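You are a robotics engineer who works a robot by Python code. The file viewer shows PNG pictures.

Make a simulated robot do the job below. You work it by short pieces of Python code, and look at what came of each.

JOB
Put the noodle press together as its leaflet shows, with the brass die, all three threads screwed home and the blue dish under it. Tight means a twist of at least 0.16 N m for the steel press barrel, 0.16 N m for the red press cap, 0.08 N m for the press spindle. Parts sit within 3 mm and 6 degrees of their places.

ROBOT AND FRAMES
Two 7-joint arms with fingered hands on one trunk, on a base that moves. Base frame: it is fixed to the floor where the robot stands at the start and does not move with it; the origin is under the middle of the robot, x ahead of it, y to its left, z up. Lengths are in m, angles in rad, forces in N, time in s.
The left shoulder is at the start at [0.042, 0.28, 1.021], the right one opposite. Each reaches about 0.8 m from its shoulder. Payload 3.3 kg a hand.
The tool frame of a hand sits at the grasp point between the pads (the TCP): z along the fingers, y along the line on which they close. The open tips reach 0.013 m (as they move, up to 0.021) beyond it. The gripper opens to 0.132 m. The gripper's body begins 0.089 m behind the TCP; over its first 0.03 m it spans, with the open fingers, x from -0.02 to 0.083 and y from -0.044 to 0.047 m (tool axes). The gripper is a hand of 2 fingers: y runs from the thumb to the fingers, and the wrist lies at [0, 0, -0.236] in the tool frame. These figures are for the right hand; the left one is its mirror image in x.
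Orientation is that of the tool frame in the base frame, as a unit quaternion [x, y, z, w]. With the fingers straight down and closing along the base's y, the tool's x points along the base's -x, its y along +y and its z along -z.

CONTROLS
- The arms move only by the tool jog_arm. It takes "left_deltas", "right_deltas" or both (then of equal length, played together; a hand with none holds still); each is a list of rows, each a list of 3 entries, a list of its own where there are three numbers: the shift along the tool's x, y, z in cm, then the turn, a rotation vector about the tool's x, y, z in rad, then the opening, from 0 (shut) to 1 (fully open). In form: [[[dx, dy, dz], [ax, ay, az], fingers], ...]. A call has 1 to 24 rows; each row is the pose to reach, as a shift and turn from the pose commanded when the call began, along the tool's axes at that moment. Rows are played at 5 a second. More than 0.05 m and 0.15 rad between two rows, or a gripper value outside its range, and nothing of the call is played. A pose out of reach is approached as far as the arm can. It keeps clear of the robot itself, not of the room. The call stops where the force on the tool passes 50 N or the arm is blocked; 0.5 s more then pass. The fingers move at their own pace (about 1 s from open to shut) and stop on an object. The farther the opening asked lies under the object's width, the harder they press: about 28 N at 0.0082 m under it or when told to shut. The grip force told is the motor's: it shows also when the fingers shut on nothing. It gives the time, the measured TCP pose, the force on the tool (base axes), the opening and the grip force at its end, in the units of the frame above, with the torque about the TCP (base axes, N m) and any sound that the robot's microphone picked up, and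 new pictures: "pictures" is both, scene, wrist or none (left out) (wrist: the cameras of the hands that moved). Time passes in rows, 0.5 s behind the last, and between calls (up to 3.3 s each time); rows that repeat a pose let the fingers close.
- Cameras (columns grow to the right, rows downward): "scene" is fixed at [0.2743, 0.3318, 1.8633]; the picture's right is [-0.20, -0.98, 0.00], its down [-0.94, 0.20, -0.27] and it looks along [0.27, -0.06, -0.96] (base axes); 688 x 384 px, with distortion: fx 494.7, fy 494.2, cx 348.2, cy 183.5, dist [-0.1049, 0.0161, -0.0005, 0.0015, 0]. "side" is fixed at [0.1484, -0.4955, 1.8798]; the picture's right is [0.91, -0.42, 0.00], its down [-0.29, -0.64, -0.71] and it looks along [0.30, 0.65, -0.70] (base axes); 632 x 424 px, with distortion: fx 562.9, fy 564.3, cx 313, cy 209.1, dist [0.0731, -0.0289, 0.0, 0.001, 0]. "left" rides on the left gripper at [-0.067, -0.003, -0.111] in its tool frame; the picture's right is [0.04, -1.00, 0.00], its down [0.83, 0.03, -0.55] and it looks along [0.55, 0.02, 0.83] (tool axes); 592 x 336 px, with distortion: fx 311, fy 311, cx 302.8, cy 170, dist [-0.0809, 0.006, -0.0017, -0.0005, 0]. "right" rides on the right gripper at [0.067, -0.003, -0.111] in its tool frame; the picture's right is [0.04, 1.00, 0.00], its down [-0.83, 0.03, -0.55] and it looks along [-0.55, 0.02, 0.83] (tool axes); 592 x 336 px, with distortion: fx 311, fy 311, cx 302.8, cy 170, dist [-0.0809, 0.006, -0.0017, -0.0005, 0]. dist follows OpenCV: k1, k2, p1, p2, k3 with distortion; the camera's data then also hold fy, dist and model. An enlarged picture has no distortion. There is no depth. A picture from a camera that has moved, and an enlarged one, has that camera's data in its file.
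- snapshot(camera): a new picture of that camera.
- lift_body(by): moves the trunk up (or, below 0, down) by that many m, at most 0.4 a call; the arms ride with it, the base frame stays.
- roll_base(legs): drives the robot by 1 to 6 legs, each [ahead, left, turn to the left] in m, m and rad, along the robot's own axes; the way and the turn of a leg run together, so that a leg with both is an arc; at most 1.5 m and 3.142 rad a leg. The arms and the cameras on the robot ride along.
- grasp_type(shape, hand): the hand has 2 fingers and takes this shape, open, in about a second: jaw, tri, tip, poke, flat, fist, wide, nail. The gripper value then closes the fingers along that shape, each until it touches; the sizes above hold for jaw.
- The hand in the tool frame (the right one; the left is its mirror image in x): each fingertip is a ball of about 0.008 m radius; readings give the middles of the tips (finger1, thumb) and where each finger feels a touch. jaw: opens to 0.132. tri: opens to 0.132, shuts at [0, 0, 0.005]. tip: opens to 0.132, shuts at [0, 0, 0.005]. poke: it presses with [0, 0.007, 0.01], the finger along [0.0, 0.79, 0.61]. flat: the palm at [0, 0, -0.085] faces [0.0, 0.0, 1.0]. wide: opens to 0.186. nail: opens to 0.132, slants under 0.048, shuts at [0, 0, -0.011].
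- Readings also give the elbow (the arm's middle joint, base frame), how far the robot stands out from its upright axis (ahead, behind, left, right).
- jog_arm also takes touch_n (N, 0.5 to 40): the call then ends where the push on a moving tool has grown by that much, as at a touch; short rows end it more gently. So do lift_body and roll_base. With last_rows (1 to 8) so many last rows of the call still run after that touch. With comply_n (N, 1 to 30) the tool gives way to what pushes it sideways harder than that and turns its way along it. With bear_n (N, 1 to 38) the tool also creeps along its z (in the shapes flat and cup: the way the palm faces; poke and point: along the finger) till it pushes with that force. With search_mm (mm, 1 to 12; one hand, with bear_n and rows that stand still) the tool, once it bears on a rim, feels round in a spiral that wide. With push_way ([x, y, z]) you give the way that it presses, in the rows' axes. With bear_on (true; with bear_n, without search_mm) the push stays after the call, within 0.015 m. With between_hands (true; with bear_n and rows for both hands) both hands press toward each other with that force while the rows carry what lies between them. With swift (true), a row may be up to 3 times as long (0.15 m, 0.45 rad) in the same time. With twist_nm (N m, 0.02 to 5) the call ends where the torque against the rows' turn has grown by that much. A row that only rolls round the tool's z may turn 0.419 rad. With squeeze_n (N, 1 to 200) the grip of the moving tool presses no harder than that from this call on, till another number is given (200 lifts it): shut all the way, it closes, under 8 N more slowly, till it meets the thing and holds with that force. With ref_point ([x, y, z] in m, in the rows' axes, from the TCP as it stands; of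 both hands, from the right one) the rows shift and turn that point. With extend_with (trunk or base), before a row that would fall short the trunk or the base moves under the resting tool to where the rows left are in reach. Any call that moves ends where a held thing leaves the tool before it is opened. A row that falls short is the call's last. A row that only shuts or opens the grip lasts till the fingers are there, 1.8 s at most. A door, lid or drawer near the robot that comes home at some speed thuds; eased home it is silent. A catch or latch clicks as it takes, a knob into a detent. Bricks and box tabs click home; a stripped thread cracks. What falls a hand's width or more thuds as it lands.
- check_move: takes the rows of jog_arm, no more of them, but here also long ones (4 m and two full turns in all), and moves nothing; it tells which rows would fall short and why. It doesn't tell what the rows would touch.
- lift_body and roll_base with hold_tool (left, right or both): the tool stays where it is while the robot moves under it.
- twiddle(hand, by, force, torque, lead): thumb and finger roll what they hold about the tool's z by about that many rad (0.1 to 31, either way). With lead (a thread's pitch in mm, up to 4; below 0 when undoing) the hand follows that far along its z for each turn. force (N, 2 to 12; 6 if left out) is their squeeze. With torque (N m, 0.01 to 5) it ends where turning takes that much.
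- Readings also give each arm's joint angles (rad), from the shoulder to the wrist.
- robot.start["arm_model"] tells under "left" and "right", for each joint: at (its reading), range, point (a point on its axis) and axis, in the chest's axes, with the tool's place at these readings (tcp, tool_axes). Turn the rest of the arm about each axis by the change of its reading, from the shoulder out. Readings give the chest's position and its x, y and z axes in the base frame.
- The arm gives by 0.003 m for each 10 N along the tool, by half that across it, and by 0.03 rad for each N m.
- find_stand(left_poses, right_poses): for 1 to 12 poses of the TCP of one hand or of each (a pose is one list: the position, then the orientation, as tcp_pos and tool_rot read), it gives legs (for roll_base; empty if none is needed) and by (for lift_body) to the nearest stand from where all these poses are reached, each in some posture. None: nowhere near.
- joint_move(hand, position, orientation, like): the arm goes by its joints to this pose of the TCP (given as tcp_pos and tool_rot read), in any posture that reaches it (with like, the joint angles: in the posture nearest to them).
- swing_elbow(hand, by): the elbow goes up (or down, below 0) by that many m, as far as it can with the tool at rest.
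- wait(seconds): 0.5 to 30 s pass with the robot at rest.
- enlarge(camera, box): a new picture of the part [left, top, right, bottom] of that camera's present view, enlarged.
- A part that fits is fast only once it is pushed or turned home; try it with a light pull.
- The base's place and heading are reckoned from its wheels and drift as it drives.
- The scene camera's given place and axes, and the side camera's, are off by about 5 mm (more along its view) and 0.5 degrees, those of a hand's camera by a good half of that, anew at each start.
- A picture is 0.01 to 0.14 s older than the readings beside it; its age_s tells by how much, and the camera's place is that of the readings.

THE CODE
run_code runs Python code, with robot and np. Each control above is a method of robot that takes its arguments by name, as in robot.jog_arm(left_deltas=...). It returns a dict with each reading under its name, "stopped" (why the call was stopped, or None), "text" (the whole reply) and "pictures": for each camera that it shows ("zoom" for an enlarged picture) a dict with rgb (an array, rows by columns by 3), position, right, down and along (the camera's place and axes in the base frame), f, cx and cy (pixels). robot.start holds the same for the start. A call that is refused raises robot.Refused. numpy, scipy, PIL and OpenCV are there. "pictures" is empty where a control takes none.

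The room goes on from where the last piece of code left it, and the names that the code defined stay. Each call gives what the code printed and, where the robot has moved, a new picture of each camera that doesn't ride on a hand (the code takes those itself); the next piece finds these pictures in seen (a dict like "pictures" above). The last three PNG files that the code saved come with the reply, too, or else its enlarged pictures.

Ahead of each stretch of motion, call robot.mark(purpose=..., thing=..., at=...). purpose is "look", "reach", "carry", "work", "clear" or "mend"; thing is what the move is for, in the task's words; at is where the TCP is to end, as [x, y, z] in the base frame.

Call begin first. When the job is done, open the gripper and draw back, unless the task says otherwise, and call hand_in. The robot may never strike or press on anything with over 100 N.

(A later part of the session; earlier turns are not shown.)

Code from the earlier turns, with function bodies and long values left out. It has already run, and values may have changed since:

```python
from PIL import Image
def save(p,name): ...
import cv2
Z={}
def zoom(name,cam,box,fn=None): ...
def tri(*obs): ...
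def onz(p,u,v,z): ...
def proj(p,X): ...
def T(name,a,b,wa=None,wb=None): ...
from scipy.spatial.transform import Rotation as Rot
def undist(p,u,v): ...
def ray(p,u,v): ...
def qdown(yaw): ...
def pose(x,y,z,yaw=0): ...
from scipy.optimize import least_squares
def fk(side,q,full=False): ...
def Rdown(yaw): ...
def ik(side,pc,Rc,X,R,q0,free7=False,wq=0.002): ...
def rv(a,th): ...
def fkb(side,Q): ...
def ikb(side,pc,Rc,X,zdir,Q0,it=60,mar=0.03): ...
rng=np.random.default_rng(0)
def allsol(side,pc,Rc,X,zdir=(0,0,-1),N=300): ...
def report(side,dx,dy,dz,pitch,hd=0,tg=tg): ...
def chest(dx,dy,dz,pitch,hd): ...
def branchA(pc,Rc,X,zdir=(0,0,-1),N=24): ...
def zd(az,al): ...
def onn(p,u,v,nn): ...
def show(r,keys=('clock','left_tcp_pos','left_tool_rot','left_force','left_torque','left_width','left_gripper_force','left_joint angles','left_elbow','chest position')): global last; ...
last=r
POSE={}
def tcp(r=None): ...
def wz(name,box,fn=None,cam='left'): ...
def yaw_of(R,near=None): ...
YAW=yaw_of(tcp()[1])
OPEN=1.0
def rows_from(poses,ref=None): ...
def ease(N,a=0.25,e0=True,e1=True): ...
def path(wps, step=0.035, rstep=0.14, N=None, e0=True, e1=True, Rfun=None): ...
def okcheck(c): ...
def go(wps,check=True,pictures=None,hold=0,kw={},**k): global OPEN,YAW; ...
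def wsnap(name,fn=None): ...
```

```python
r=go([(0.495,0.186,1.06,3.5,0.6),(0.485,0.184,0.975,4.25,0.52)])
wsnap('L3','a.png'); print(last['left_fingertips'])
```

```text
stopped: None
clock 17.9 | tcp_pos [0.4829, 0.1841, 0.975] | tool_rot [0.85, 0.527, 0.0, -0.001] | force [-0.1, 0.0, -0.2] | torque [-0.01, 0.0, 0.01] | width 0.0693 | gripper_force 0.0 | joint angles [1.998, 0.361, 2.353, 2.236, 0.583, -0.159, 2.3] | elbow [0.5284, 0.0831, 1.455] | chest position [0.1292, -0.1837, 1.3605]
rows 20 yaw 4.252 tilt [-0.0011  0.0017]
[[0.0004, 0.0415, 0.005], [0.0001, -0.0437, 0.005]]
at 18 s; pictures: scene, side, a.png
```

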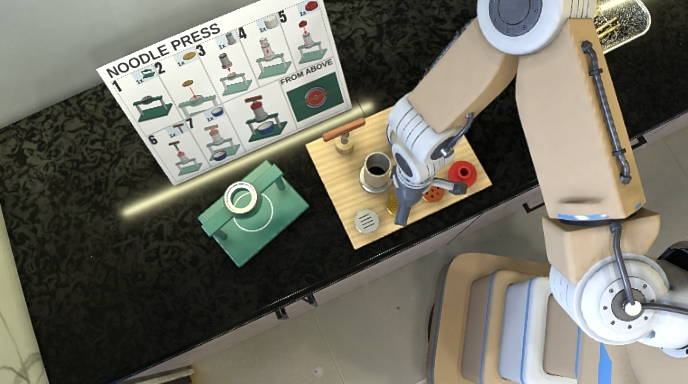

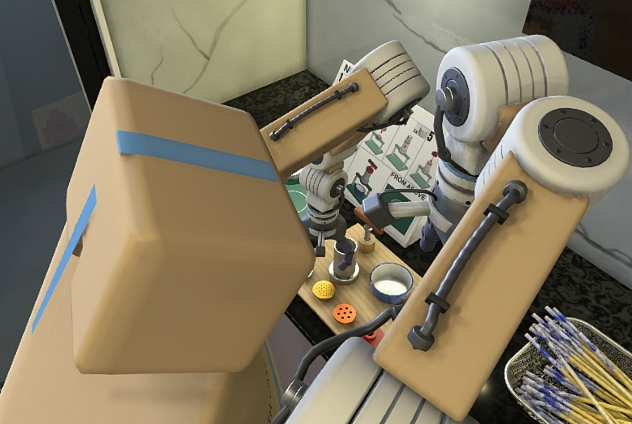

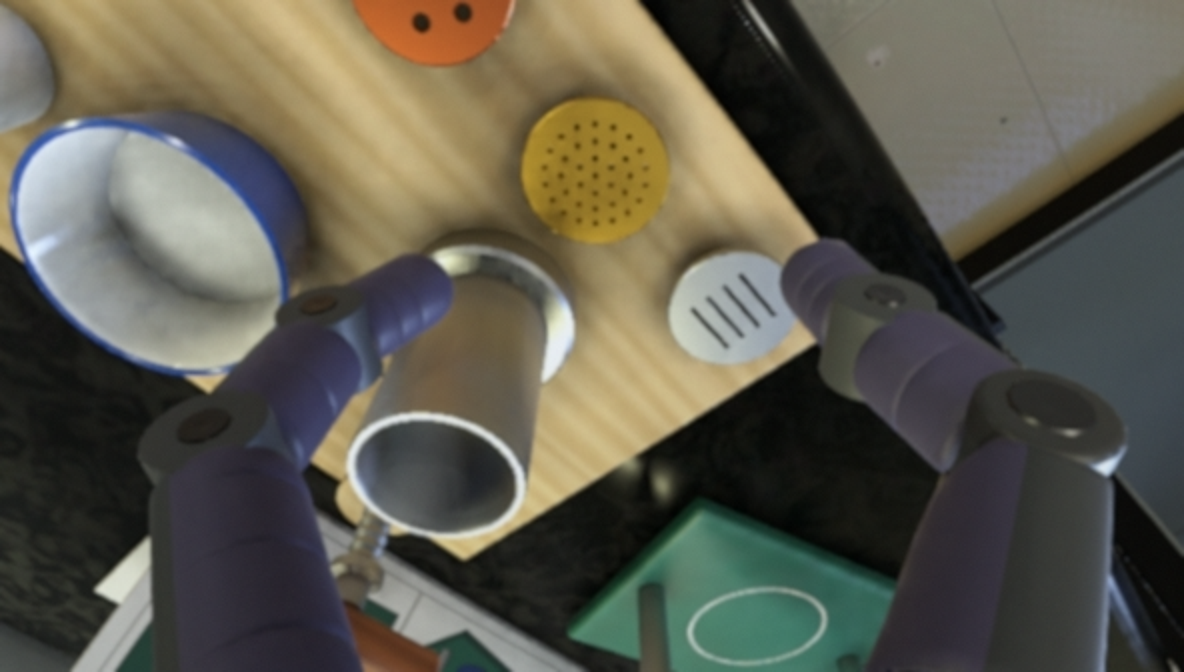

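```python
wz('L3a',[240,40,360,130],'a.png'); wz('L3b',[150,110,310,280],'b.png'); wz('L3c',[320,105,440,195],'c.png')
```

```text
at 18 s; pictures: a.png, b.png, c.png
```

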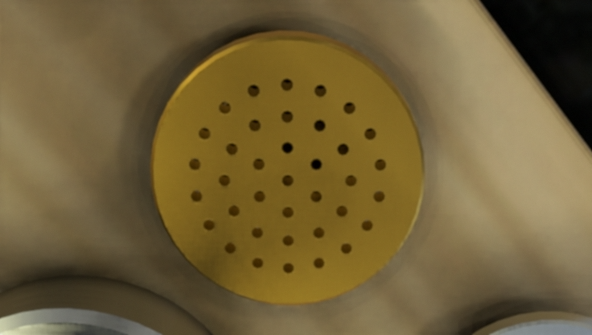

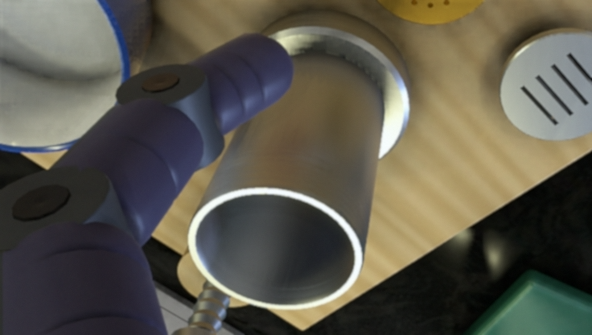

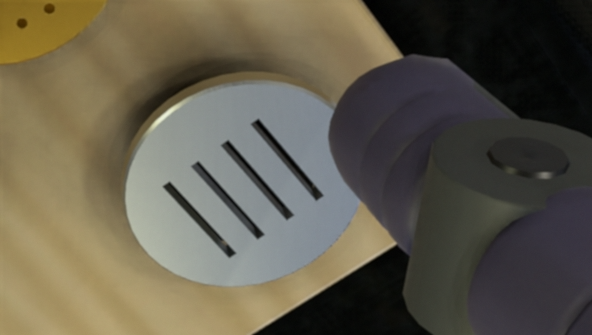

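```python
wz('L3d',[165,0,275,50],'a.png'); wz('L3e',[0,45,165,195],'b.png'); zoom('h3_sd','side',[290,190,380,300],'c.png')
```

```text
at 18 s; pictures: a.png, b.png, c.png
```

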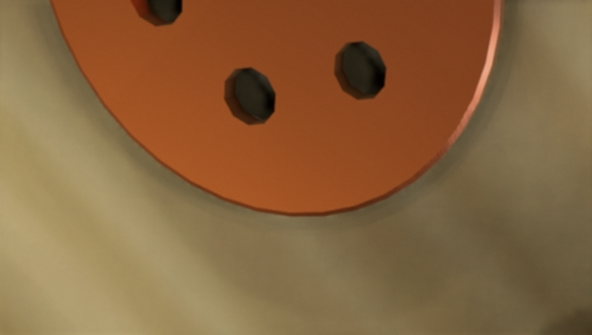

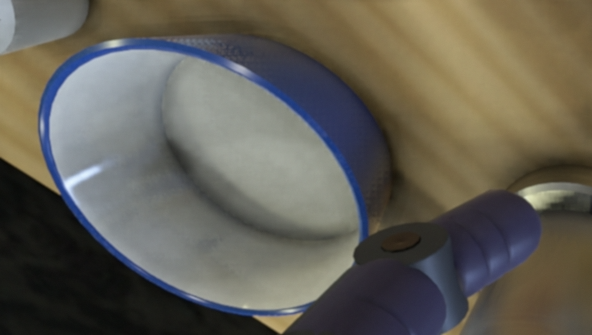

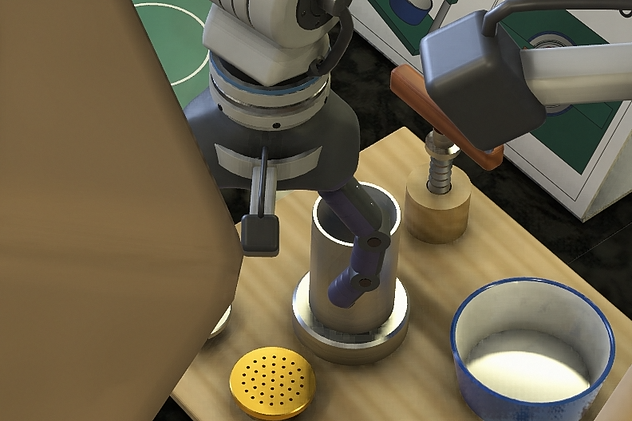

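```python
from scipy import ndimage as ndi
def gray(p): return p['rgb'].astype(float).mean(2)
def circ(c,r,N=72,a0=0,a1=2*np.pi):
    a=np.linspace(a0,a1,N,endpoint=False); return np.c_[c[0]+r*np.cos(a),c[1]+r*np.sin(a),np.full(N,c[2])]
def onzv(p,uv,z):
    uv=np.atleast_2d(uv); d=p['along']+np.outer((uv[:,0]-p['cx'])/p['f'],p['right'])+np.outer((uv[:,1]-p['cy'])/p['f'],p['down'])
    return p['position']+d*((z-p['position'][2])/d[:,2])[:,None]
def fitc(xy):
    A=np.c_[2*xy,np.ones(len(xy))]; s=np.linalg.lstsq(A,(xy**2).sum(1),rcond=None)[0]; return s[:2],np.sqrt(s[2]+s[0]**2+s[1]**2)
def rfit(xy,thr):
    best=None
    for _ in range(300):
        i=rng.choice(len(xy),3,replace=False); c,r=fitc(xy[i]); ok=np.abs(np.linalg.norm(xy-c,axis=1)-r)<thr
        if best is None or ok.sum()>best.sum(): best=ok
    for _ in range(3):
        c,r=fitc(xy[best]); best=np.abs(np.linalg.norm(xy-c,axis=1)-r)<thr
    return c,r,best
def trace(p,c,r,mode,S=8,N=90,img=None,mask=None,sig=1.2,thr=1.0):
    # points of a level circle in picture p; mode: ridge (bright), edge, out (brighter inside), in (darker inside)
    I=gray(p) if img is None else img
    c=np.array(c,float)
    for it in range(2):
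        uv=proj(p,circ(c,r,N)); nv=proj(p,circ(c,r*1.02,N))-uv; tv=np.roll(uv,-1,0)-np.roll(uv,1,0)
        nn=np.c_[tv[:,1],-tv[:,0]]; nn/=np.linalg.norm(nn,axis=1)[:,None]; nn*=np.sign((nn*nv).sum(1))[:,None]
        s=np.arange(-S-4,S+4.01,0.25); pts=[]
        for k in range(N):
            q=uv[k]+np.outer(s,nn[k])
            if q.min()<0 or q[:,0].max()>I.shape[1]-1 or q[:,1].max()>I.shape[0]-1: continue
            if mask and not mask(*uv[k]): continue
            if I.ndim==3:
                g=np.sqrt(sum(ndi.gaussian_filter1d(ndi.map_coordinates(I[:,:,ch],[q[:,1],q[:,0]],order=1),sig*4,order=1)**2 for ch in range(I.shape[2])))
            else:
                v=ndi.map_coordinates(I,[q[:,1],q[:,0]],order=1)
                g={'ridge':lambda:-ndi.gaussian_filter1d(v,sig*4,order=2),'edge':lambda:np.abs(ndi.gaussian_filter1d(v,sig*4,order=1)),'out':lambda:-ndi.gaussian_filter1d(v,sig*4,order=1),'in':lambda:ndi.gaussian_filter1d(v,sig*4,order=1)}[mode]()
            g[np.abs(s)>S]=-1e9; pts.append(q[np.argmax(g)])
        pts=np.array(pts); xy=onzv(p,pts,c[2])[:,:2]; mpp=((c-p['position'])@p['along'])/p['f']
        cc,r,ok=rfit(xy,thr*mpp*1.3); c[:2]=cc; S=min(S,3)
    return pts[ok],c,r
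def overlay(items,fn,cols=3,sc=0.62):
    ims=[]
    for p,ptsl in items:
        im=p['rgb'].copy()
        for pts in ptsl:
            for u,v in pts: cv2.circle(im,(int(round(u)),int(round(v))),1,(255,0,255),-1)
        ims.append(cv2.resize(im,(int(640*sc),int(380*sc))))
    while len(ims)%cols: ims.append(ims[0]*0)
    Image.fromarray(np.vstack([np.hstack(ims[i:i+cols]) for i in range(0,len(ims),cols)])).save(fn)
OBS=[] # (view, circle name, points)
def blue(p): a=p['rgb'].astype(float); return a[:,:,2]-a[:,:,0]
vis=[]
def addc(v,name,uv,z,r,mode,**k):
    p=Z[v]; c=onz(p,*uv,z); pts,c,rr=trace(p,c,r,mode,**k); print(v,name,len(pts),c,'%.4f'%rr)
    OBS[:]=[o for o in OBS if not(o[0]==v and o[1]==name)]; OBS.append((v,name,pts)); vis.append((p,[pts]))
for v,uv,sg in [('bar_sc',(345,135),2.5),('bar_sd',(320.5,100.5),2.2),('L1a',(181,150),1.6),('L2a',(390,101),2.2),('L3b',(276,243),2.0)]:
    addc(v,'bar',uv,0.962,0.024,'ridge',sig=sg,S=10)
for v,uv in [('dish_sc',(274.5,202)),('dish_sd',(251.5,133)),('L2c',(305,130)),('L3e',(190,190))]:
    addc(v,'dish',uv,0.906,0.046,'ridge',img=blue(Z[v]),sig=2.0,S=18)
def holes(v,uv,z=0.8845):
    p=Z[v]; c=onz(p,*uv,z); mpp=((c-p['position'])@p['along'])/p['f']; s=0.0008/mpp
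    I=np.log(p['rgb'][:,:,0].astype(float)+10); L=ndi.gaussian_laplace(I,s*0.85)
    m=(L==ndi.maximum_filter(L,int(s*4)+2)); ys,xs=np.nonzero(m); xy=onzv(p,np.c_[xs,ys],z)
    k=np.linalg.norm(xy-c,axis=1)<0.0205; xs,ys=xs[k],ys[k]; o=np.argsort(-L[ys,xs])[:37]; xs,ys=xs[o],ys[o]
    sub=lambda a,b,c_:0.5*(a-c_)/(a-2*b+c_)
    pts=np.c_[xs+sub(L[ys,xs-1],L[ys,xs],L[ys,xs+1]),ys+sub(L[ys-1,xs],L[ys,xs],L[ys+1,xs])]
    rad=np.linalg.norm(onzv(p,pts,z)-c,axis=1); out=pts[rad>0.0145]
    cc,rr,ok=rfit(onzv(p,out,z)[:,:2],0.0004); print(v,len(out),ok.sum(),cc,rr); return out[ok]
for v,uv in [('die_sc',(333.5,207)),('die_sd',(292,201.5)),('L1a',(306.5,195)),('L2a',(182.5,88.5)),('L3a',(288,180.5))]:
    pts=holes(v,uv); OBS.append((v,'die',pts)); vis.append((Z[v],[pts]))
overlay(vis,'a.png',cols=4)
```

```text
bar_sc bar 90 [0.5493 0.2165 0.962 ] 0.0238
bar_sd bar 90 [0.555  0.2169 0.962 ] 0.0237
L1a bar 90 [0.5598 0.2134 0.962 ] 0.0237
L2a bar 90 [0.5584 0.2228 0.962 ] 0.0239
L3b bar 90 [0.5546 0.216  0.962 ] 0.0240
dish_sc dish 85 [0.6212 0.1312 0.906 ] 0.0457
dish_sd dish 87 [0.6269 0.1328 0.906 ] 0.0455
L2c dish 90 [0.6294 0.1364 0.906 ] 0.0460
L3e dish 68 [0.6256 0.1294 0.906 ] 0.0459
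die_sc 18 18 [0.481  0.1841] 0.017017625874792067
die_sd 18 18 [0.4876 0.1834] 0.01685592689811218
L1a 18 18 [0.4935 0.1811] 0.016932480168163684
L2a 18 18 [0.4907 0.1927] 0.016944235119503128
L3a 18 18 [0.4853 0.1833] 0.01702305152793024
at 18 s; pictures: a.png
```

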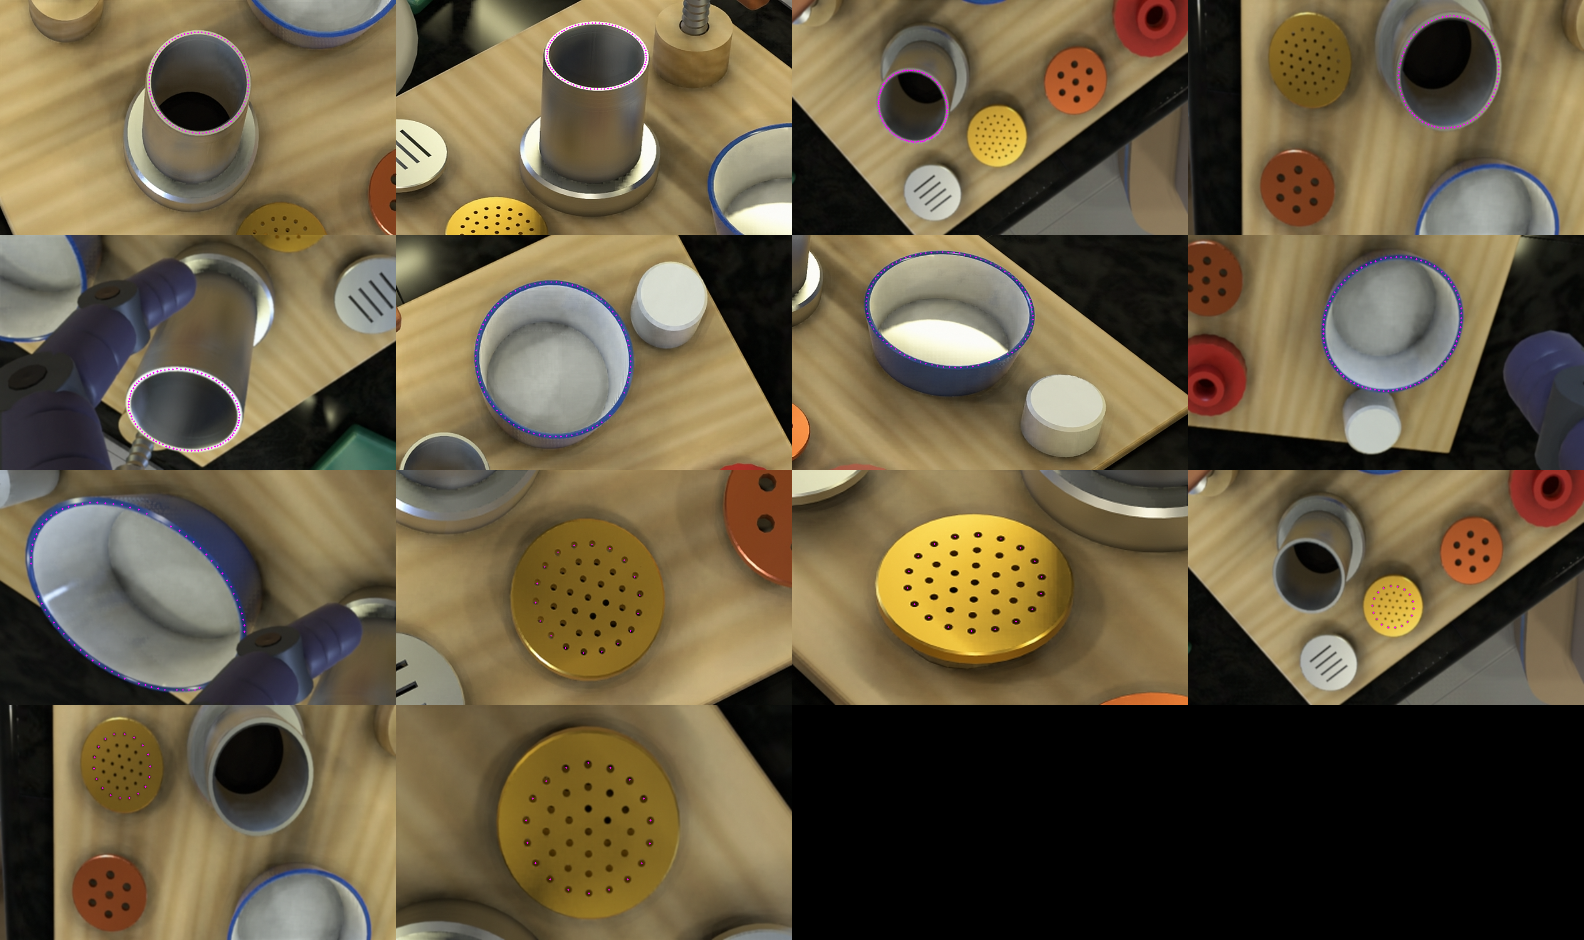

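```python
vis=[]
rgbf=lambda v:Z[v]['rgb'].astype(float)
for v,uv in [('cap_sc',(358.5,165)),('cap_sd',(313.5,150)),('L1b',(368,150)),('L2b',(273,267))]:
    addc(v,'boss',uv,0.8985,0.014,'edge',img=rgbf(v),S=4)
for v,uv in [('pis_sc',(342,171.5)),('pis_sd',(321.5,165.5)),('L2c',(276.5,280.5))]:
    addc(v,'pis',uv,0.899,0.0192,'edge',img=rgbf(v),S=3)
for v,uv in [('st_sc2',(332,190.5)),('st_sd2',(303,164))]:
    addc(v,'neck',uv,0.9867,0.0298,'out',S=4)
for v,uv in [('st_sc2',(334.5,193.5)),('st_sd2',(303.5,173))]:
    addc(v,'seat',uv,0.9836,0.02,'in',S=4)
for v,uv in [('st_sc',(340,187)),('st_sd',(279.5,252))]:
    addc(v,'ring',uv,0.8726,0.041,'ridge',S=4)
overlay(vis,'a.png',cols=4)
CIRC={'die':[0.486,0.184,0.8845,0.017],'bar':[0.554,0.216,0.962,0.024],'dish':[0.625,0.131,0.906,0.046],'boss':[0.52,0.038,0.8985,0.014],'pis':[0.65,0.05,0.899,0.019],'neck':[0.535,0.48,0.9867,0.03],'seat':[0.535,0.48,0.9836,0.02],'ring':[0.535,0.48,0.8726,0.041]}
def vkey(v): return 'scene' if '_sc' in v else 'side' if '_sd' in v else v[:2] if not v[2:3].isdigit() else v[:3]
def corr(p,dp,dr,pivot=None,Rf=None):
    # camera p with an error dp,dr given in frame Rf
    q=dict(p); Rf=np.eye(3) if Rf is None else Rf; Rr=Rot.from_rotvec(Rf@dr).as_matrix()
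    pos=np.array(p['position'],float)
    if pivot is not None: pos=pivot+Rr@(pos-pivot)
    q['position']=pos+Rf@dp
    for k in ('right','down','along'): q[k]=Rr@p[k]
    return q
CAL={'he':np.zeros(6),'scene':np.zeros(6),'side':np.zeros(6)}
def cam(v,cal=None):
    cal=cal or CAL; p=Z[v]; k=vkey(v)
    if k in('scene','side'): return corr(p,cal[k][:3],cal[k][3:])
    tp,tR=POSE[v]; q=corr(p,cal['he'][:3],cal['he'][3:],Rf=tR)
    if k in cal: q=corr(q,cal[k][:3],cal[k][3:],pivot=tp)
    return q
EXTRA=[]
def BA(verbose=True,pn=0.0005,rn=0.0015):
    global CAL
    keys=['he','scene','side']+sorted({vkey(o[0]) for o in OBS}-{'scene','side'}); names=sorted({o[1] for o in OBS})
    x0=np.concatenate([CAL.get(k,np.zeros(6)) for k in keys]+[CIRC[k] for k in names])
    def unpack(x):
        return {k:x[6*i:6*i+6] for i,k in enumerate(keys)},{k:x[6*len(keys)+4*i:6*len(keys)+4*i+4] for i,k in enumerate(names)}
    def f(x,det=False):
        cal,C=unpack(x); out=[]
        for v,nm,pts in OBS:
            p=cam(v,cal); c=C[nm]; xy=onzv(p,pts,c[2])[:,:2]; mpp=((c[:3]-p['position'])@p['along'])/p['f']
            e=np.linalg.norm(xy-c[:2],axis=1)-c[3]
            if det: print('  ',v,nm,'rms mm %.2f'%(1e3*np.sqrt((e**2).mean())))
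            out.append(e/(0.35*mpp+0.00004)*np.sqrt(8/len(e)))
        for k in keys:
            s={'he':[0.003]*3+[0.005]*3,'scene':[0.008]*3+[0.01]*3,'side':[0.008]*3+[0.01]*3}.get(k,[pn]*3+[rn]*3); out.append(cal[k]/np.array(s))
        for g in EXTRA: out.append(np.atleast_1d(g(cal,C)))
        return np.concatenate(out)
    s=least_squares(f,x0,x_scale=0.001); CAL,C=unpack(s.x); CIRC.update(C)
    sd=np.sqrt(np.diag(np.linalg.inv(s.jac.T@s.jac))); sc_,sC=unpack(sd)
    if verbose:
        if verbose>1: f(s.x,True)
        print('cost',s.cost)
        for k in keys: print(k,np.round(CAL[k]*1e3,1),'+-',np.round(sc_[k]*1e3,1))
        for k in names: print(k,CIRC[k],'+-',np.round(sC[k]*1e3,1))
EXTRA.append(lambda cal,C:np.r_[(C['neck'][:2]-C['seat'][:2])/0.0002,(C['neck'][:2]-C['ring'][:2])/0.0002])
BA(2)
```

```text
cap_sc boss 89 [0.5158 0.0386 0.8985] 0.0140
cap_sd boss 90 [0.5211 0.0381 0.8985] 0.0138
L1b boss 90 [0.526  0.0354 0.8985] 0.0140
L2b boss 90 [0.5227 0.0474 0.8985] 0.0139
pis_sc pis 78 [0.6463 0.0502 0.899 ] 0.0192
pis_sd pis 72 [0.6513 0.0501 0.899 ] 0.0190
L2c pis 68 [0.6531 0.0565 0.899 ] 0.0207
st_sc2 neck 90 [0.531  0.4803 0.9867] 0.0298
st_sd2 neck 90 [0.5384 0.4808 0.9867] 0.0296
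st_sc2 seat 90 [0.531  0.4803 0.9836] 0.0199
st_sd2 seat 90 [0.5384 0.4809 0.9836] 0.0198
st_sc ring 80 [0.5299 0.4794 0.8726] 0.0409
st_sd ring 90 [0.5375 0.4796 0.8726] 0.0407
   bar_sc bar rms mm 0.08
   bar_sd bar rms mm 0.16
   L1a bar rms mm 0.13
   L2a bar rms mm 0.15
   L3b bar rms mm 0.09
   dish_sc dish rms mm 0.20
   dish_sd dish rms mm 0.22
   L2c dish rms mm 0.21
   L3e dish rms mm 0.21
   die_sc die rms mm 0.14
   die_sd die rms mm 0.06
   L1a die rms mm 0.08
   L2a die rms mm 0.13
   L3a die rms mm 0.10
   cap_sc boss rms mm 0.06
   cap_sd boss rms mm 0.04
   L1b boss rms mm 0.08
   L2b boss rms mm 0.07
   pis_sc pis rms mm 0.16
   pis_sd pis rms mm 0.14
   L2c pis rms mm 1.33
   st_sc2 neck rms mm 0.04
   st_sd2 neck rms mm 0.05
   st_sc2 seat rms mm 0.05
   st_sd2 seat rms mm 0.05
   st_sc ring rms mm 0.20
   st_sd ring rms mm 0.17
cost 239.01092761186388
he [ 3.6  1.6  0.1 -4.9  3.2 -5.2] +- [0.5 0.5 2.7 1.1 1.2 3.5]
scene [ 2.4 -2.5 -2.1  6.7 -7.6 -8.7] +- [1.3 1.5 2.9 1.2 1.1 3.6]
side [-5.1 -1.2  2.9  2.6 -1.7 -5.1] +- [2.8 2.2 3.1 1.1 1.  3.6]
L1 [ 0.2 -0.1  0.1  0.5  0.6 -0.4] +- [0.4 0.4 0.5 1.2 1.2 1. ]
L2 [-0.2 -0.2 -0.5  0.   0.   2.9] +- [0.5 0.5 0.3 1.2 1.3 1. ]
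L3 [-0.   0.3  0.4 -0.5  0.1 -2. ] +- [0.4 0.4 0.5 1.2 1.2 1. ]
bar [0.5565 0.218  0.9647 0.0237] +- [0.4 0.4 2.8 0.1]
boss [0.5227 0.0407 0.8975 0.014 ] +- [0.6 0.5 2.9 0. ]
die [0.4894 0.1865 0.8846 0.017 ] +- [0.4 0.4 2.9 0. ]
dish [0.6276 0.1329 0.9094 0.0456] +- [0.5 0.5 2.9 0.1]
neck [0.54   0.4806 0.9922 0.0297] +- [1.2 0.8 2.8 0.1]
pis [0.6531 0.0514 0.8996 0.0193] +- [0.6 0.6 2.9 0. ]
ring [0.54   0.4807 0.877  0.0408] +- [1.2 0.8 2.9 0.1]
seat [0.54   0.4805 0.9892 0.0199] +- [1.2 0.8 2.8 0.1]
at 18 s; pictures: a.png
```

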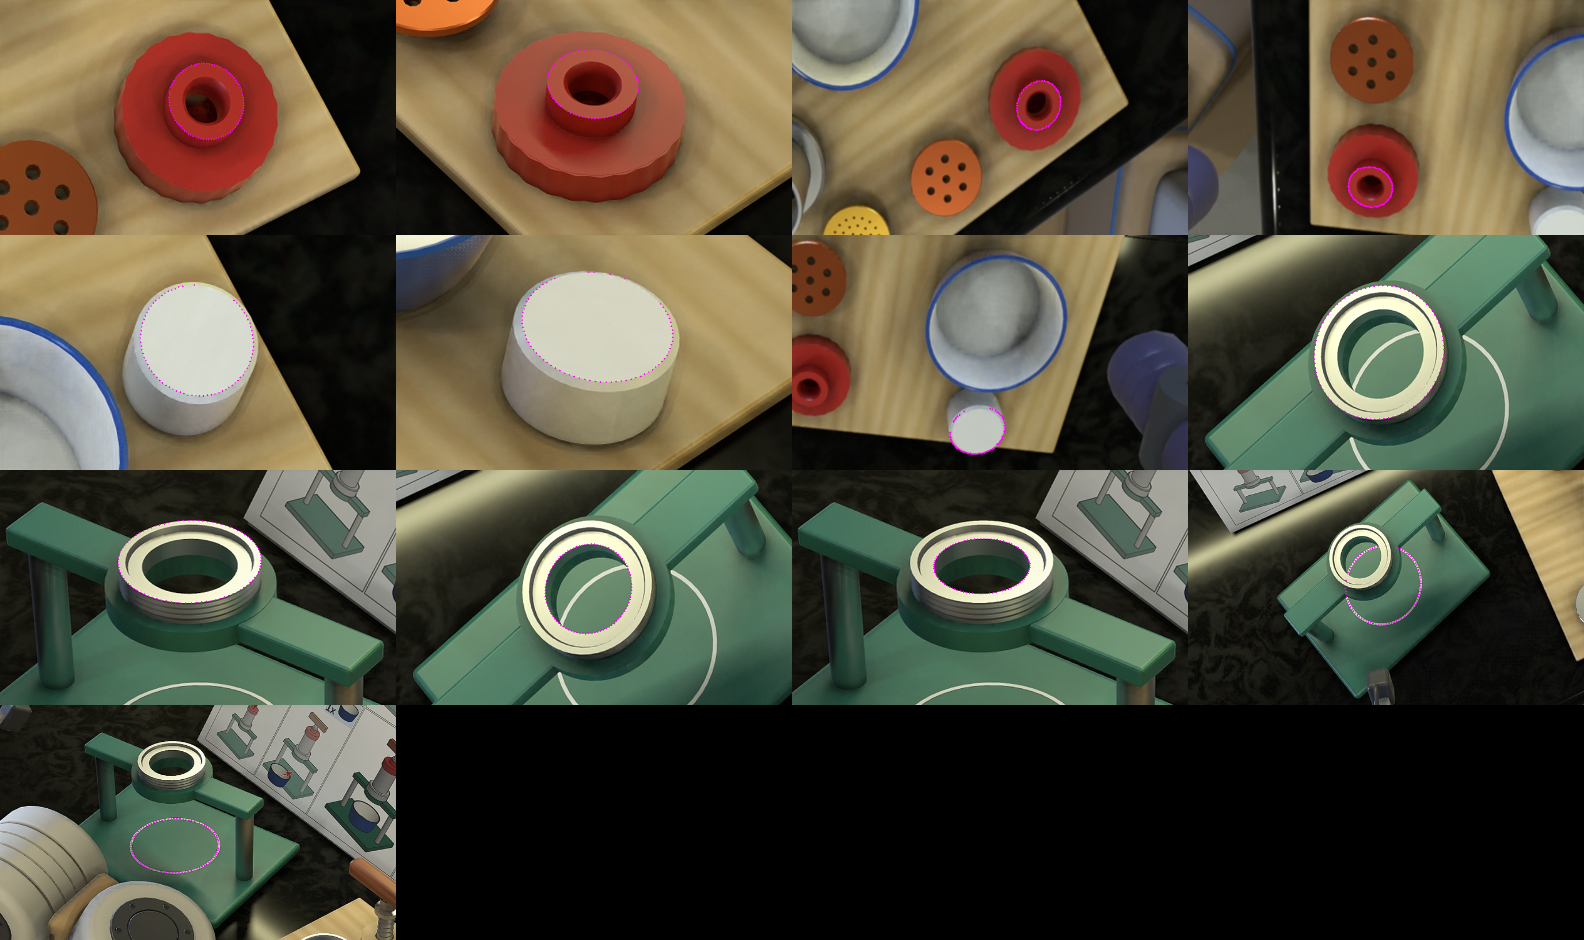

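```python
OBS[:]=[o for o in OBS if not(o[0]=='L2c' and o[1]=='pis')]
BA()
wz('L3f',[170,115,250,175]); wz('L3g',[375,105,455,165])
def ball_outline(p,C,r=0.008,N=60):
    d=C-p['position']; D=np.linalg.norm(d); d/=D; a=np.cross(d,[0,0,1.]); a/=np.linalg.norm(a); b=np.cross(d,a)
    th=np.linspace(0,2*np.pi,N); rr=r*np.sqrt(1-(r/D)**2)
    return proj(p,C-d*r*r/D+rr*(np.outer(np.cos(th),a)+np.outer(np.sin(th),b)))
tp,tR=POSE['L3f']; tips=np.array(last['left_fingertips']); print(tips)
its=[]
for v,i in (('L3f',0),('L3g',1)):
    p=cam(v); q=dict(p); q['rgb']=np.clip(p['rgb'].astype(float)*1.6,0,255).astype(np.uint8)
    its.append((q,[ball_outline(p,tp+tR@tips[i])]))
overlay(its,'a.png',cols=2,sc=1.0)
```

```text
cost 70.92024450406292
he [ 3.4  1.8  0.  -4.6  3.6 -5.3] +- [0.5 0.5 2.7 1.1 1.2 3.5]
scene [ 3.3 -1.6 -2.5  5.5 -6.9 -9. ] +- [1.3 1.5 2.9 1.2 1.1 3.6]
side [-4.1 -0.9  2.9  2.4 -1.  -5.1] +- [2.8 2.2 3.1 1.1 1.  3.6]
L1 [ 0.3 -0.2  0.   0.2  0.6 -0.6] +- [0.4 0.4 0.5 1.2 1.2 1. ]
L2 [-0.2 -0.2 -0.3 -0.4 -0.2  3.3] +- [0.5 0.5 0.3 1.2 1.3 1. ]
L3 [-0.   0.4  0.2 -1.  -0.1 -2.2] +- [0.4 0.4 0.5 1.2 1.2 1. ]
bar [0.5565 0.2179 0.9646 0.0237] +- [0.4 0.4 2.8 0.1]
boss [0.5227 0.0406 0.8976 0.014 ] +- [0.6 0.5 2.9 0. ]
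die [0.4894 0.1863 0.8847 0.017 ] +- [0.4 0.4 2.9 0. ]
dish [0.6276 0.1327 0.9094 0.0456] +- [0.5 0.5 2.9 0.1]
neck [0.5401 0.4803 0.9921 0.0297] +- [1.2 0.8 2.8 0.1]
pis [0.6529 0.0513 0.8996 0.0191] +- [0.6 0.6 2.9 0.1]
ring [0.54   0.4804 0.8769 0.0408] +- [1.2 0.8 2.9 0.1]
seat [0.5401 0.4803 0.9891 0.0199] +- [1.2 0.8 2.8 0.1]
[[ 0.0004  0.0415  0.005 ]
 [ 0.0001 -0.0437  0.005 ]]
at 18 s; pictures: a.png
```

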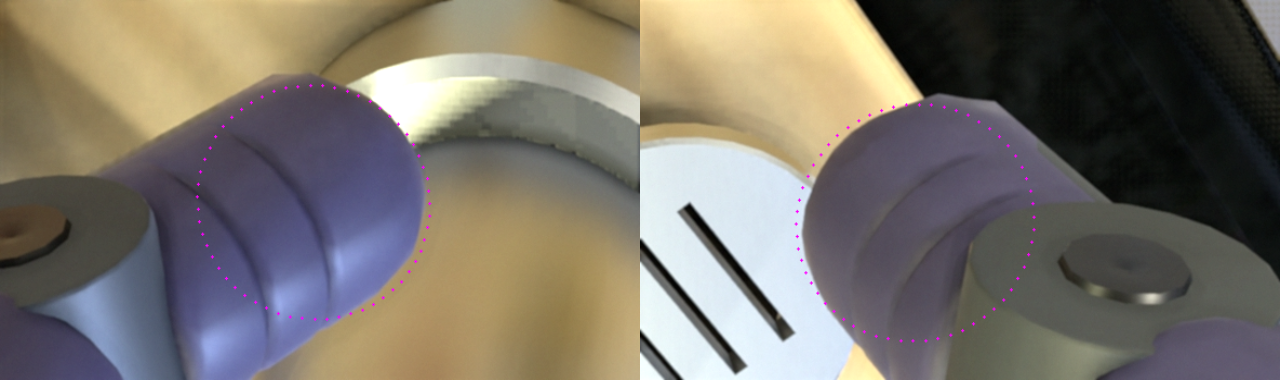

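```python
EXTRA.append(lambda cal,C:cal['he'][2]/0.0008)
BA(False)
def predict(v,name,z=None,r=None):
    c=np.array(CIRC[name]); return proj(cam(v),circ([c[0],c[1],z or c[2]],r or c[3],60))
D=CIRC['die']; print(D)
robot.mark(purpose='reach',thing='brass die',at=[float(D[0]),float(D[1]),0.89])
r=go([(D[0]-0.001,D[1]-0.0005,0.93,4.25,0.5),(D[0],D[1]-0.0003,0.8897,4.25,0.47)],step=0.02)
print(last['left_fingertips'])
wz('L4a',[190,85,420,215],'a.png')
zoom('h4_sd','side',[295,255,365,310],'b.png')
```

```text
[0.4894 0.1863 0.8847 0.017 ]
stopped: None
clock 19.3 | tcp_pos [0.4913, 0.1847, 0.8899] | tool_rot [0.85, 0.526, 0.0, 0.001] | force [0.3, -0.4, 0.8] | torque [0.0, 0.02, 0.03] | width 0.0627 | gripper_force 0.1 | joint angles [1.58, 0.276, 2.405, 1.972, 0.778, -0.293, 2.517] | elbow [0.5426, 0.0535, 1.3413] | chest position [0.1293, -0.1838, 1.3608]
rows 5 yaw 4.250 tilt [ 0.0011 -0.0017]
[[-0.0004, 0.0388, 0.0045], [-0.0001, -0.0401, 0.004]]
at 19 s; pictures: scene, side, a.png, b.png
```

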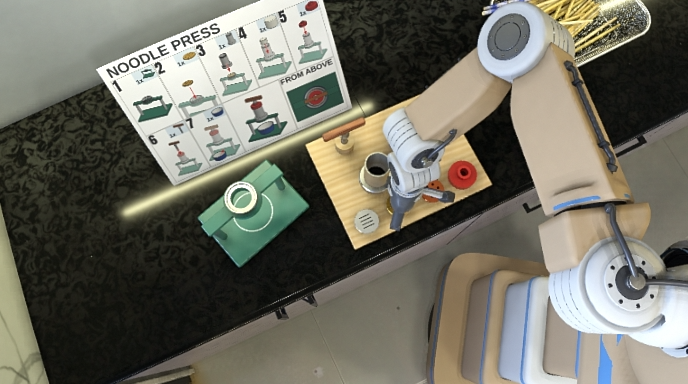

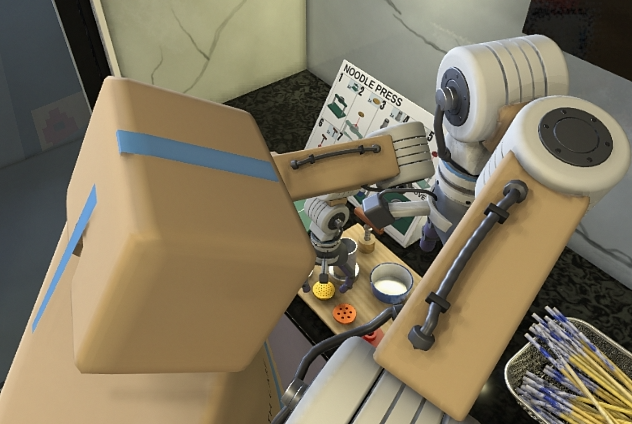

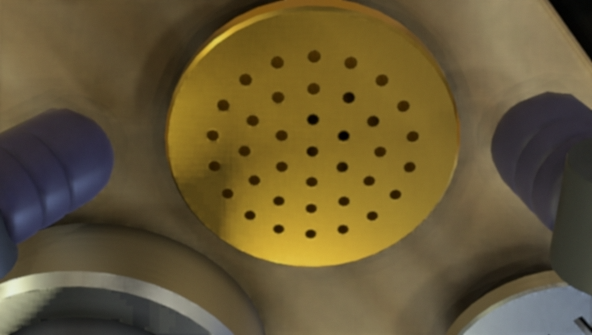

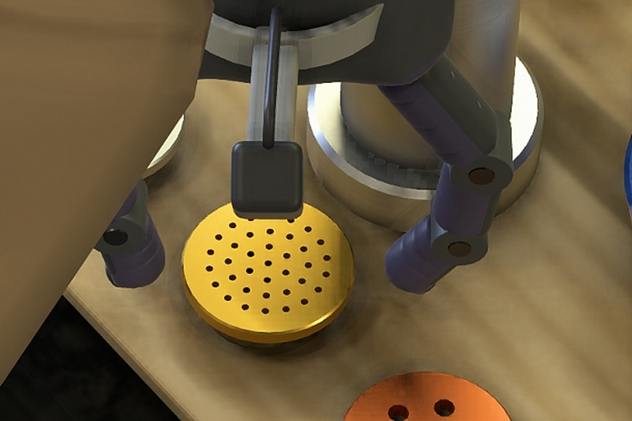

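```python
def fit_circle_r(p,pts,r,c0):
    def f(c): return np.linalg.norm(onzv(p,pts,c[2])[:,:2]-c[:2],axis=1)-r
    s=least_squares(f,np.array(c0[:3],float),x_scale=0.001); return s.x,np.sqrt((s.fun**2).mean())
def intool(X,v=None):
    tp,tR=POSE[v] if v else tcp(); return tR.T@(np.array(X[:3])-tp)
pts=holes('L4a',(312.5,151.5),z=0.8847)
c,e=fit_circle_r(cam('L4a'),pts,CIRC['die'][3],CIRC['die']); print(c,e,'tool mm',intool(c)*1e3)
OBS.append(('L4a','die',pts)); BA()
```

```text
L4a 18 18 [0.4862 0.1821] 0.01680411575719301
[0.49   0.1852 0.8837] 2.682956300730733e-05 tool mm [-0.1164 -1.391   6.1572]
cost 73.8986420452246
he [ 3.5  1.5  0.  -4.6  3.3 -5. ] +- [0.4 0.5 0.8 1.1 1.2 3.5]
scene [ 3.  -1.5 -1.9  5.5 -7.1 -9.3] +- [1.2 1.5 1.5 1.2 1.1 3.6]
side [-4.8 -1.7  3.7  2.2 -1.1 -5.4] +- [2.7 2.1 1.8 1.1 1.  3.6]
L1 [ 0.5 -0.2  0.1 -0.   0.2 -0.7] +- [0.4 0.4 0.4 1.2 1.2 1. ]
L2 [-0.3 -0.3 -0.4 -0.6 -0.3  3.3] +- [0.5 0.5 0.3 1.2 1.3 1. ]
L3 [ 0.2 -0.1 -0.1 -1.1 -0.1 -2.2] +- [0.3 0.3 0.3 1.2 1.2 1. ]
L4 [-0.4  0.7  0.4  0.2 -0.  -0. ] +- [0.3 0.3 0.4 1.5 1.5 1.5]
bar [0.5567 0.2177 0.9641 0.0237] +- [0.3 0.3 0.9 0. ]
boss [0.5229 0.0402 0.897  0.014 ] +- [0.6 0.4 1.  0. ]
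die [0.4895 0.1861 0.884  0.017 ] +- [0.3 0.4 1.  0. ]
dish [0.6279 0.1324 0.9088 0.0456] +- [0.4 0.5 1.  0.1]
neck [0.5404 0.4805 0.9915 0.0297] +- [1.1 0.6 1.  0.1]
pis [0.6532 0.0508 0.899  0.0192] +- [0.6 0.6 1.  0. ]
ring [0.5403 0.4805 0.8762 0.0408] +- [1.1 0.7 1.1 0.1]
seat [0.5404 0.4805 0.9885 0.0199] +- [1.1 0.6 1.  0. ]
at 19 s; pictures: none, as the robot has not moved
```

```python
r=robot.jog_arm(left_deltas=[[[0,-0.06,0.17],[0,0,0],0.42],[[0,-0.06,0.17],[0,0,0],0.0],[[0,-0.06,0.17],[0,0,0],0.0],[[0,-0.06,0.17],[0,0,0],0.0]],squeeze_n=9); show(r); OPEN=0.0
print(r['text'])
wz('L5a',[190,75,420,215],'a.png')
pts=holes('L5a',(312.5,165),z=0.884)
c,e=fit_circle_r(cam('L5a'),pts,CIRC['die'][3],CIRC['die']); print(c,e,'tool mm',intool(c)*1e3)
```

```text
stopped: None
clock 21.0 | tcp_pos [0.4894, 0.1863, 0.8887] | tool_rot [0.85, 0.526, 0.0, 0.001] | force [0.3, 0.2, 0.8] | torque [0.02, 0.0, -0.02] | width 0.0446 | gripper_force 8.7 | joint angles [1.557, 0.26, 2.382, 1.969, 0.81, -0.304, 2.525] | elbow [0.5393, 0.0483, 1.335] | chest position [0.1289, -0.1839, 1.358]
clock: 21.0
left_tcp_pos: [0.4894, 0.1863, 0.8887]
left_tool_rot: [0.85, 0.526, 0.0, 0.001]
left_force: [0.3, 0.2, 0.8]
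left_mean force: [0.01, -0.1, 1.19]
left_torque: [0.02, 0.0, -0.02]
left_width: 0.0446
left_gripper_force: 8.7
left_shape: jaw
left_fingertips: [[0.0002, 0.03, 0.0064], [0.0001, -0.0316, 0.0054]]
left_touch: [[0.0001, 0.0243, 0.0058], [0.0003, -0.0253, 0.006]]
left_joint angles: [1.557, 0.26, 2.382, 1.969, 0.81, -0.304, 2.525]
left_elbow: [0.5393, 0.0483, 1.335]
right_tcp_pos: [0.4024, -0.2443, 1.43]
right_tool_rot: [0.194, 0.981, 0.001, -0.001]
right_force: [-0.5, 0.4, 0.1]
right_mean force: [-0.13, -0.13, -0.29]
right_torque: [0.01, 0.0, 0.02]
right_width: 0.1321
right_gripper_force: 0.0
right_shape: jaw
right_fingertips: [[0.0002, 0.0742, 0.0054], [-0.0001, -0.0742, 0.0051]]
right_joint angles: [2.625, -0.332, -2.224, 0.81, 0.881, 1.861, -2.911]
right_elbow: [0.2181, -0.3987, 1.582]
left joints allow a turn about the tool's z of: [5.76, -0.524]
trunk travel left (down, up): [-0.642, 0.119]
robot x, y, heading: [0.1248, -0.1855, -0.393]
stands out: [0.37, 0.311, 0.545, 0.344]
chest position: [0.1289, -0.1839, 1.358]
chest axes: [[0.9245, -0.3811, -0.0054], [0.3811, 0.9245, -0.002], [0.0058, -0.0002, 1.0]]
L5a 18 18 [0.4866 0.1834] 0.016927476651200767
[0.49   0.1864 0.8837] 2.6793557991399402e-05 tool mm [0.3742 0.5096 4.9632]
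at 21 s; pictures: scene, side, a.png
```

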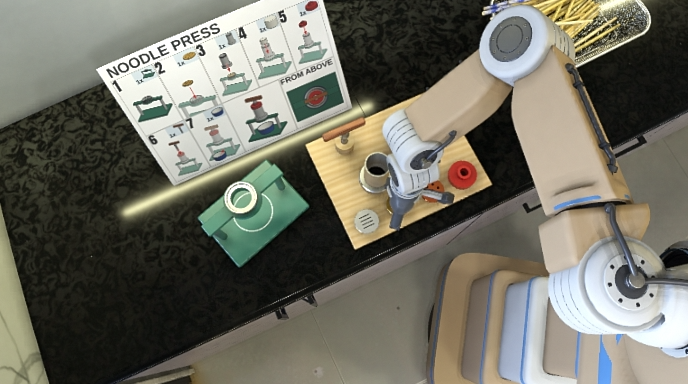

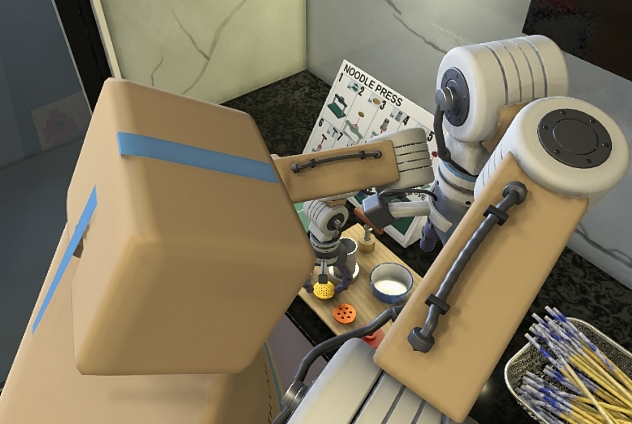

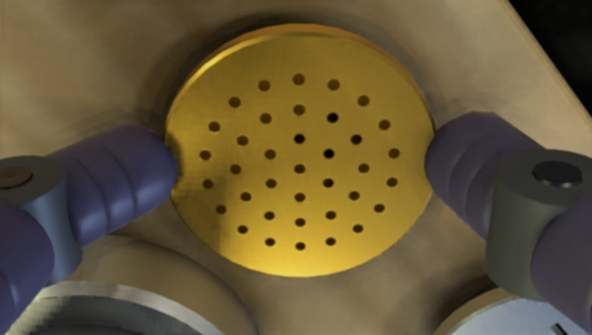

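```python
NK=CIRC['neck']
robot.mark(purpose='carry',thing='brass die',at=[float(NK[0]),float(NK[1]),1.005])
r=go([(0.489,0.187,0.93,4.25,0),(0.489,0.20,1.0,4.25,0),(0.51,0.33,1.055,4.3,0),(NK[0],NK[1],1.05,4.4,0)],step=0.03)
print(r['left_touch'],r['left_fingertips'])
wsnap('L6','b.png'); wz('L6a',[200,30,410,190],'a.png')
```

```text
stopped: stopped in row 3 (left hand): the held thing left the tool; the commanded pose is now the measured one
clock 22.0 | tcp_pos [0.4902, 0.1858, 0.908] | tool_rot [0.85, 0.526, 0.0, 0.001] | force [0.5, -0.1, -0.4] | torque [-0.01, -0.05, -0.02] | width 0.0159 | gripper_force 0.1 | joint angles [1.616, 0.251, 2.335, 2.028, 0.838, -0.279, 2.484] | elbow [0.5394, 0.0466, 1.3521] | chest position [0.1294, -0.1835, 1.358]
rows 15 yaw 4.250 tilt [ 0.0011 -0.0017]
Traceback (most recent call last):
  File "code35", line 5, in <module>
    print(r['left_touch'],r['left_fingertips'])
          ~^^^^^^^^^^^^^^
KeyError: 'left_touch'
at 22 s; pictures: scene, side
```

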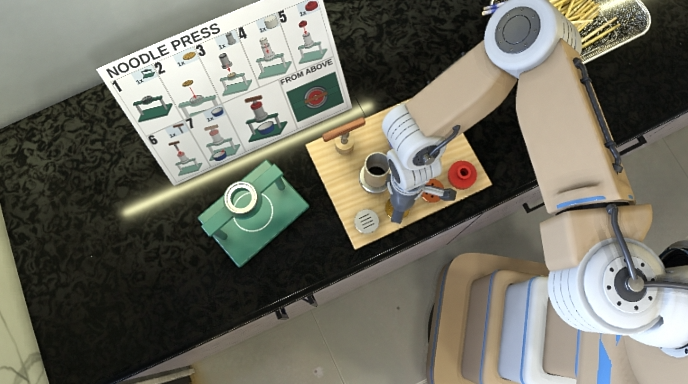

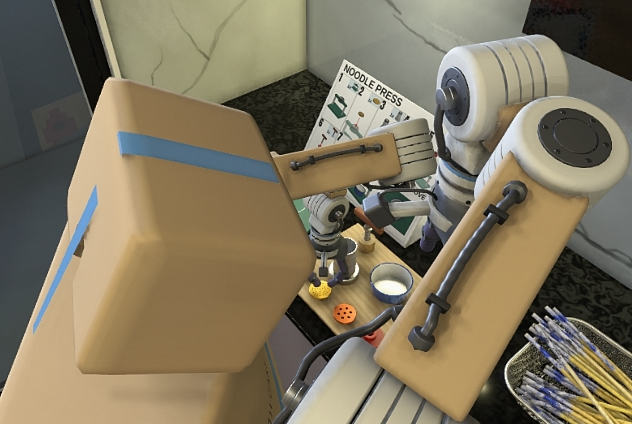

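```python
print(last['text'])
wsnap('L6','b.png'); wz('L6a',[200,40,420,190],'a.png'); zoom('h6_sd','side',[295,262,355,310],'c.png')
```

```text
clock: 22.0
left_tcp_pos: [0.4902, 0.1858, 0.908]
left_tool_rot: [0.85, 0.526, 0.0, 0.001]
left_force: [0.5, -0.1, -0.4]
left_torque: [-0.01, -0.05, -0.02]
left_width: 0.0159
left_gripper_force: 0.1
left_shape: jaw
left_fingertips: [[-0.0001, 0.0159, 0.005], [0.0004, -0.0176, 0.005]]
left_joint angles: [1.616, 0.251, 2.335, 2.028, 0.838, -0.279, 2.484]
left_elbow: [0.5394, 0.0466, 1.3521]
right_tcp_pos: [0.4034, -0.2454, 1.4292]
right_tool_rot: [0.194, 0.981, 0.0, -0.001]
right_force: [-1.0, 0.6, -0.3]
right_torque: [-0.01, -0.03, 0.01]
right_width: 0.1321
right_gripper_force: 0.0
right_shape: jaw
right_fingertips: [[0.0002, 0.0742, 0.0054], [-0.0001, -0.0742, 0.0051]]
right_joint angles: [2.625, -0.333, -2.224, 0.808, 0.88, 1.862, -2.913]
right_elbow: [0.2181, -0.4011, 1.5825]
left joints allow a turn about the tool's z of: [5.585, -0.524]
trunk travel left (down, up): [-0.64, 0.121]
robot x, y, heading: [0.1248, -0.1855, -0.393]
stands out: [0.373, 0.311, 0.547, 0.343]
chest position: [0.1294, -0.1835, 1.358]
chest axes: [[0.9245, -0.3811, -0.0056], [0.3811, 0.9245, -0.0024], [0.0061, 0.0001, 1.0]]
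stopped in row 3 (left hand): the held thing left the tool; the commanded pose is now the measured one
at 22 s; pictures: b.png, a.png, c.png
```

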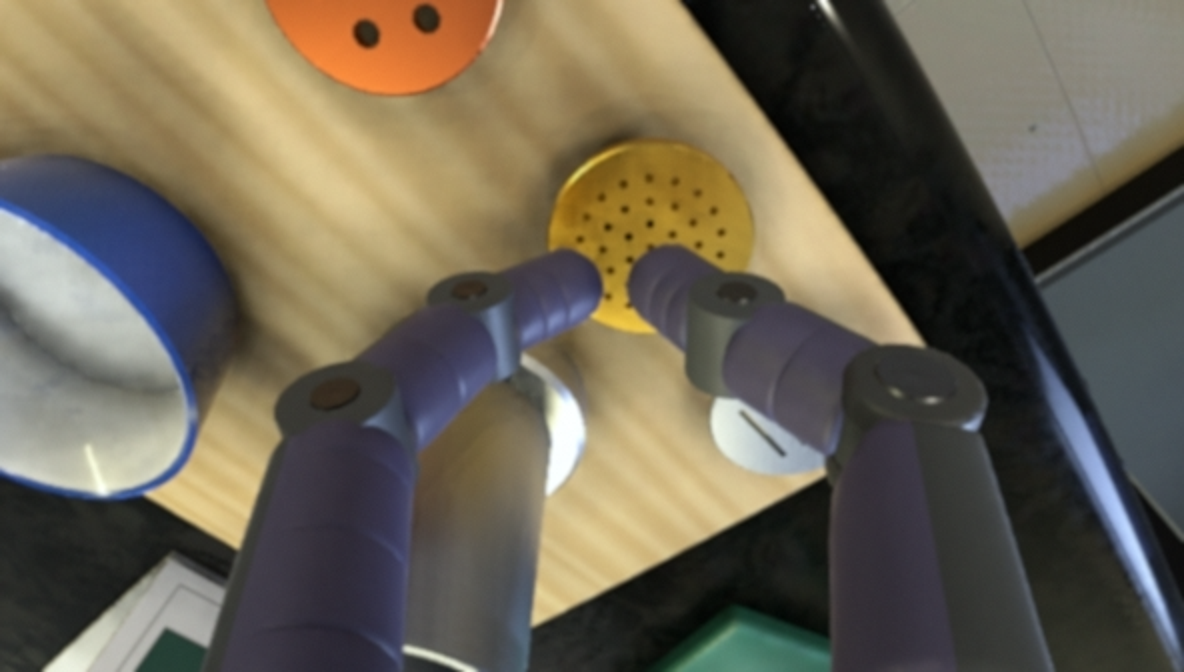

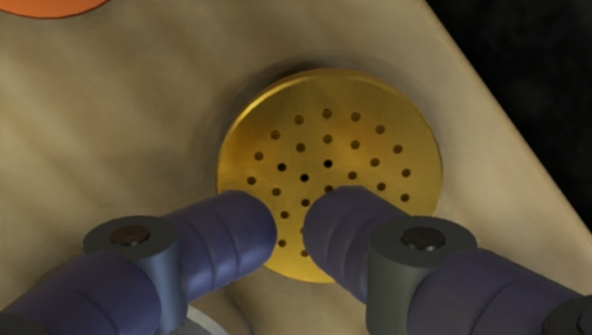

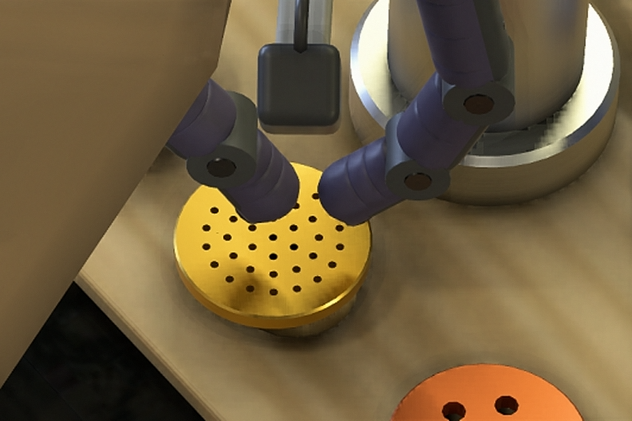

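```python
def refine_dark(p,uv,s):
    I=np.log(p['rgb'][:,:,0].astype(float)+10); L=ndi.gaussian_laplace(I,s); out=[]
    for u,v in uv:
        u,v=int(round(u)),int(round(v)); w=L[v-4:v+5,u-4:u+5]; j,i=np.unravel_index(np.argmax(w),w.shape); x,y=u-4+i,v-4+j
        sub=lambda a,b,c_:0.5*(a-c_)/(a-2*b+c_)
        out.append((x+sub(L[y,x-1],L[y,x],L[y,x+1]),y+sub(L[y-1,x],L[y,x],L[y+1,x])))
    return np.array(out)
pts=refine_dark(Z['L6a'],[(327,113),(356,117),(381,129),(397,149),(406,173),(405,198),(299,119),(275,134),(258,156),(251,180),(282,243),(304,253)],2.8)
c,e=fit_circle_r(cam('L6a'),pts,CIRC['die'][3],CIRC['die']); print(c,e,'tool mm',intool(c)*1e3); D2=c
p=cam('h6_sd'); print(onz(p,273,237,0.884))
# thickness from the first side enlargement
p=cam('die_sd'); D=CIRC['die']
its=[(p,[proj(p,circ([D[0],D[1],D[2]-dz],rr,60)) for dz,rr in ((0,0.0243),(0.0048,0.0248))])]
p=cam('st_sd2'); NK=CIRC['neck']
its.append((p,[proj(p,circ([NK[0],NK[1],NK[2]-dz],rr,90)) for dz,rr in ((0,0.0266),(0.003,0.0266),(0.014,0.0298),(0.015,0.036),(0.029,0.036))]))
overlay(its,'a.png',cols=2,sc=1.2)
```

```text
[0.4839 0.1901 0.8838] 3.297164817757214e-05 tool mm [ 1.0636 -7.5621 24.2159]
[0.4828 0.1903 0.884 ]
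at 22 s; pictures: a.png
```

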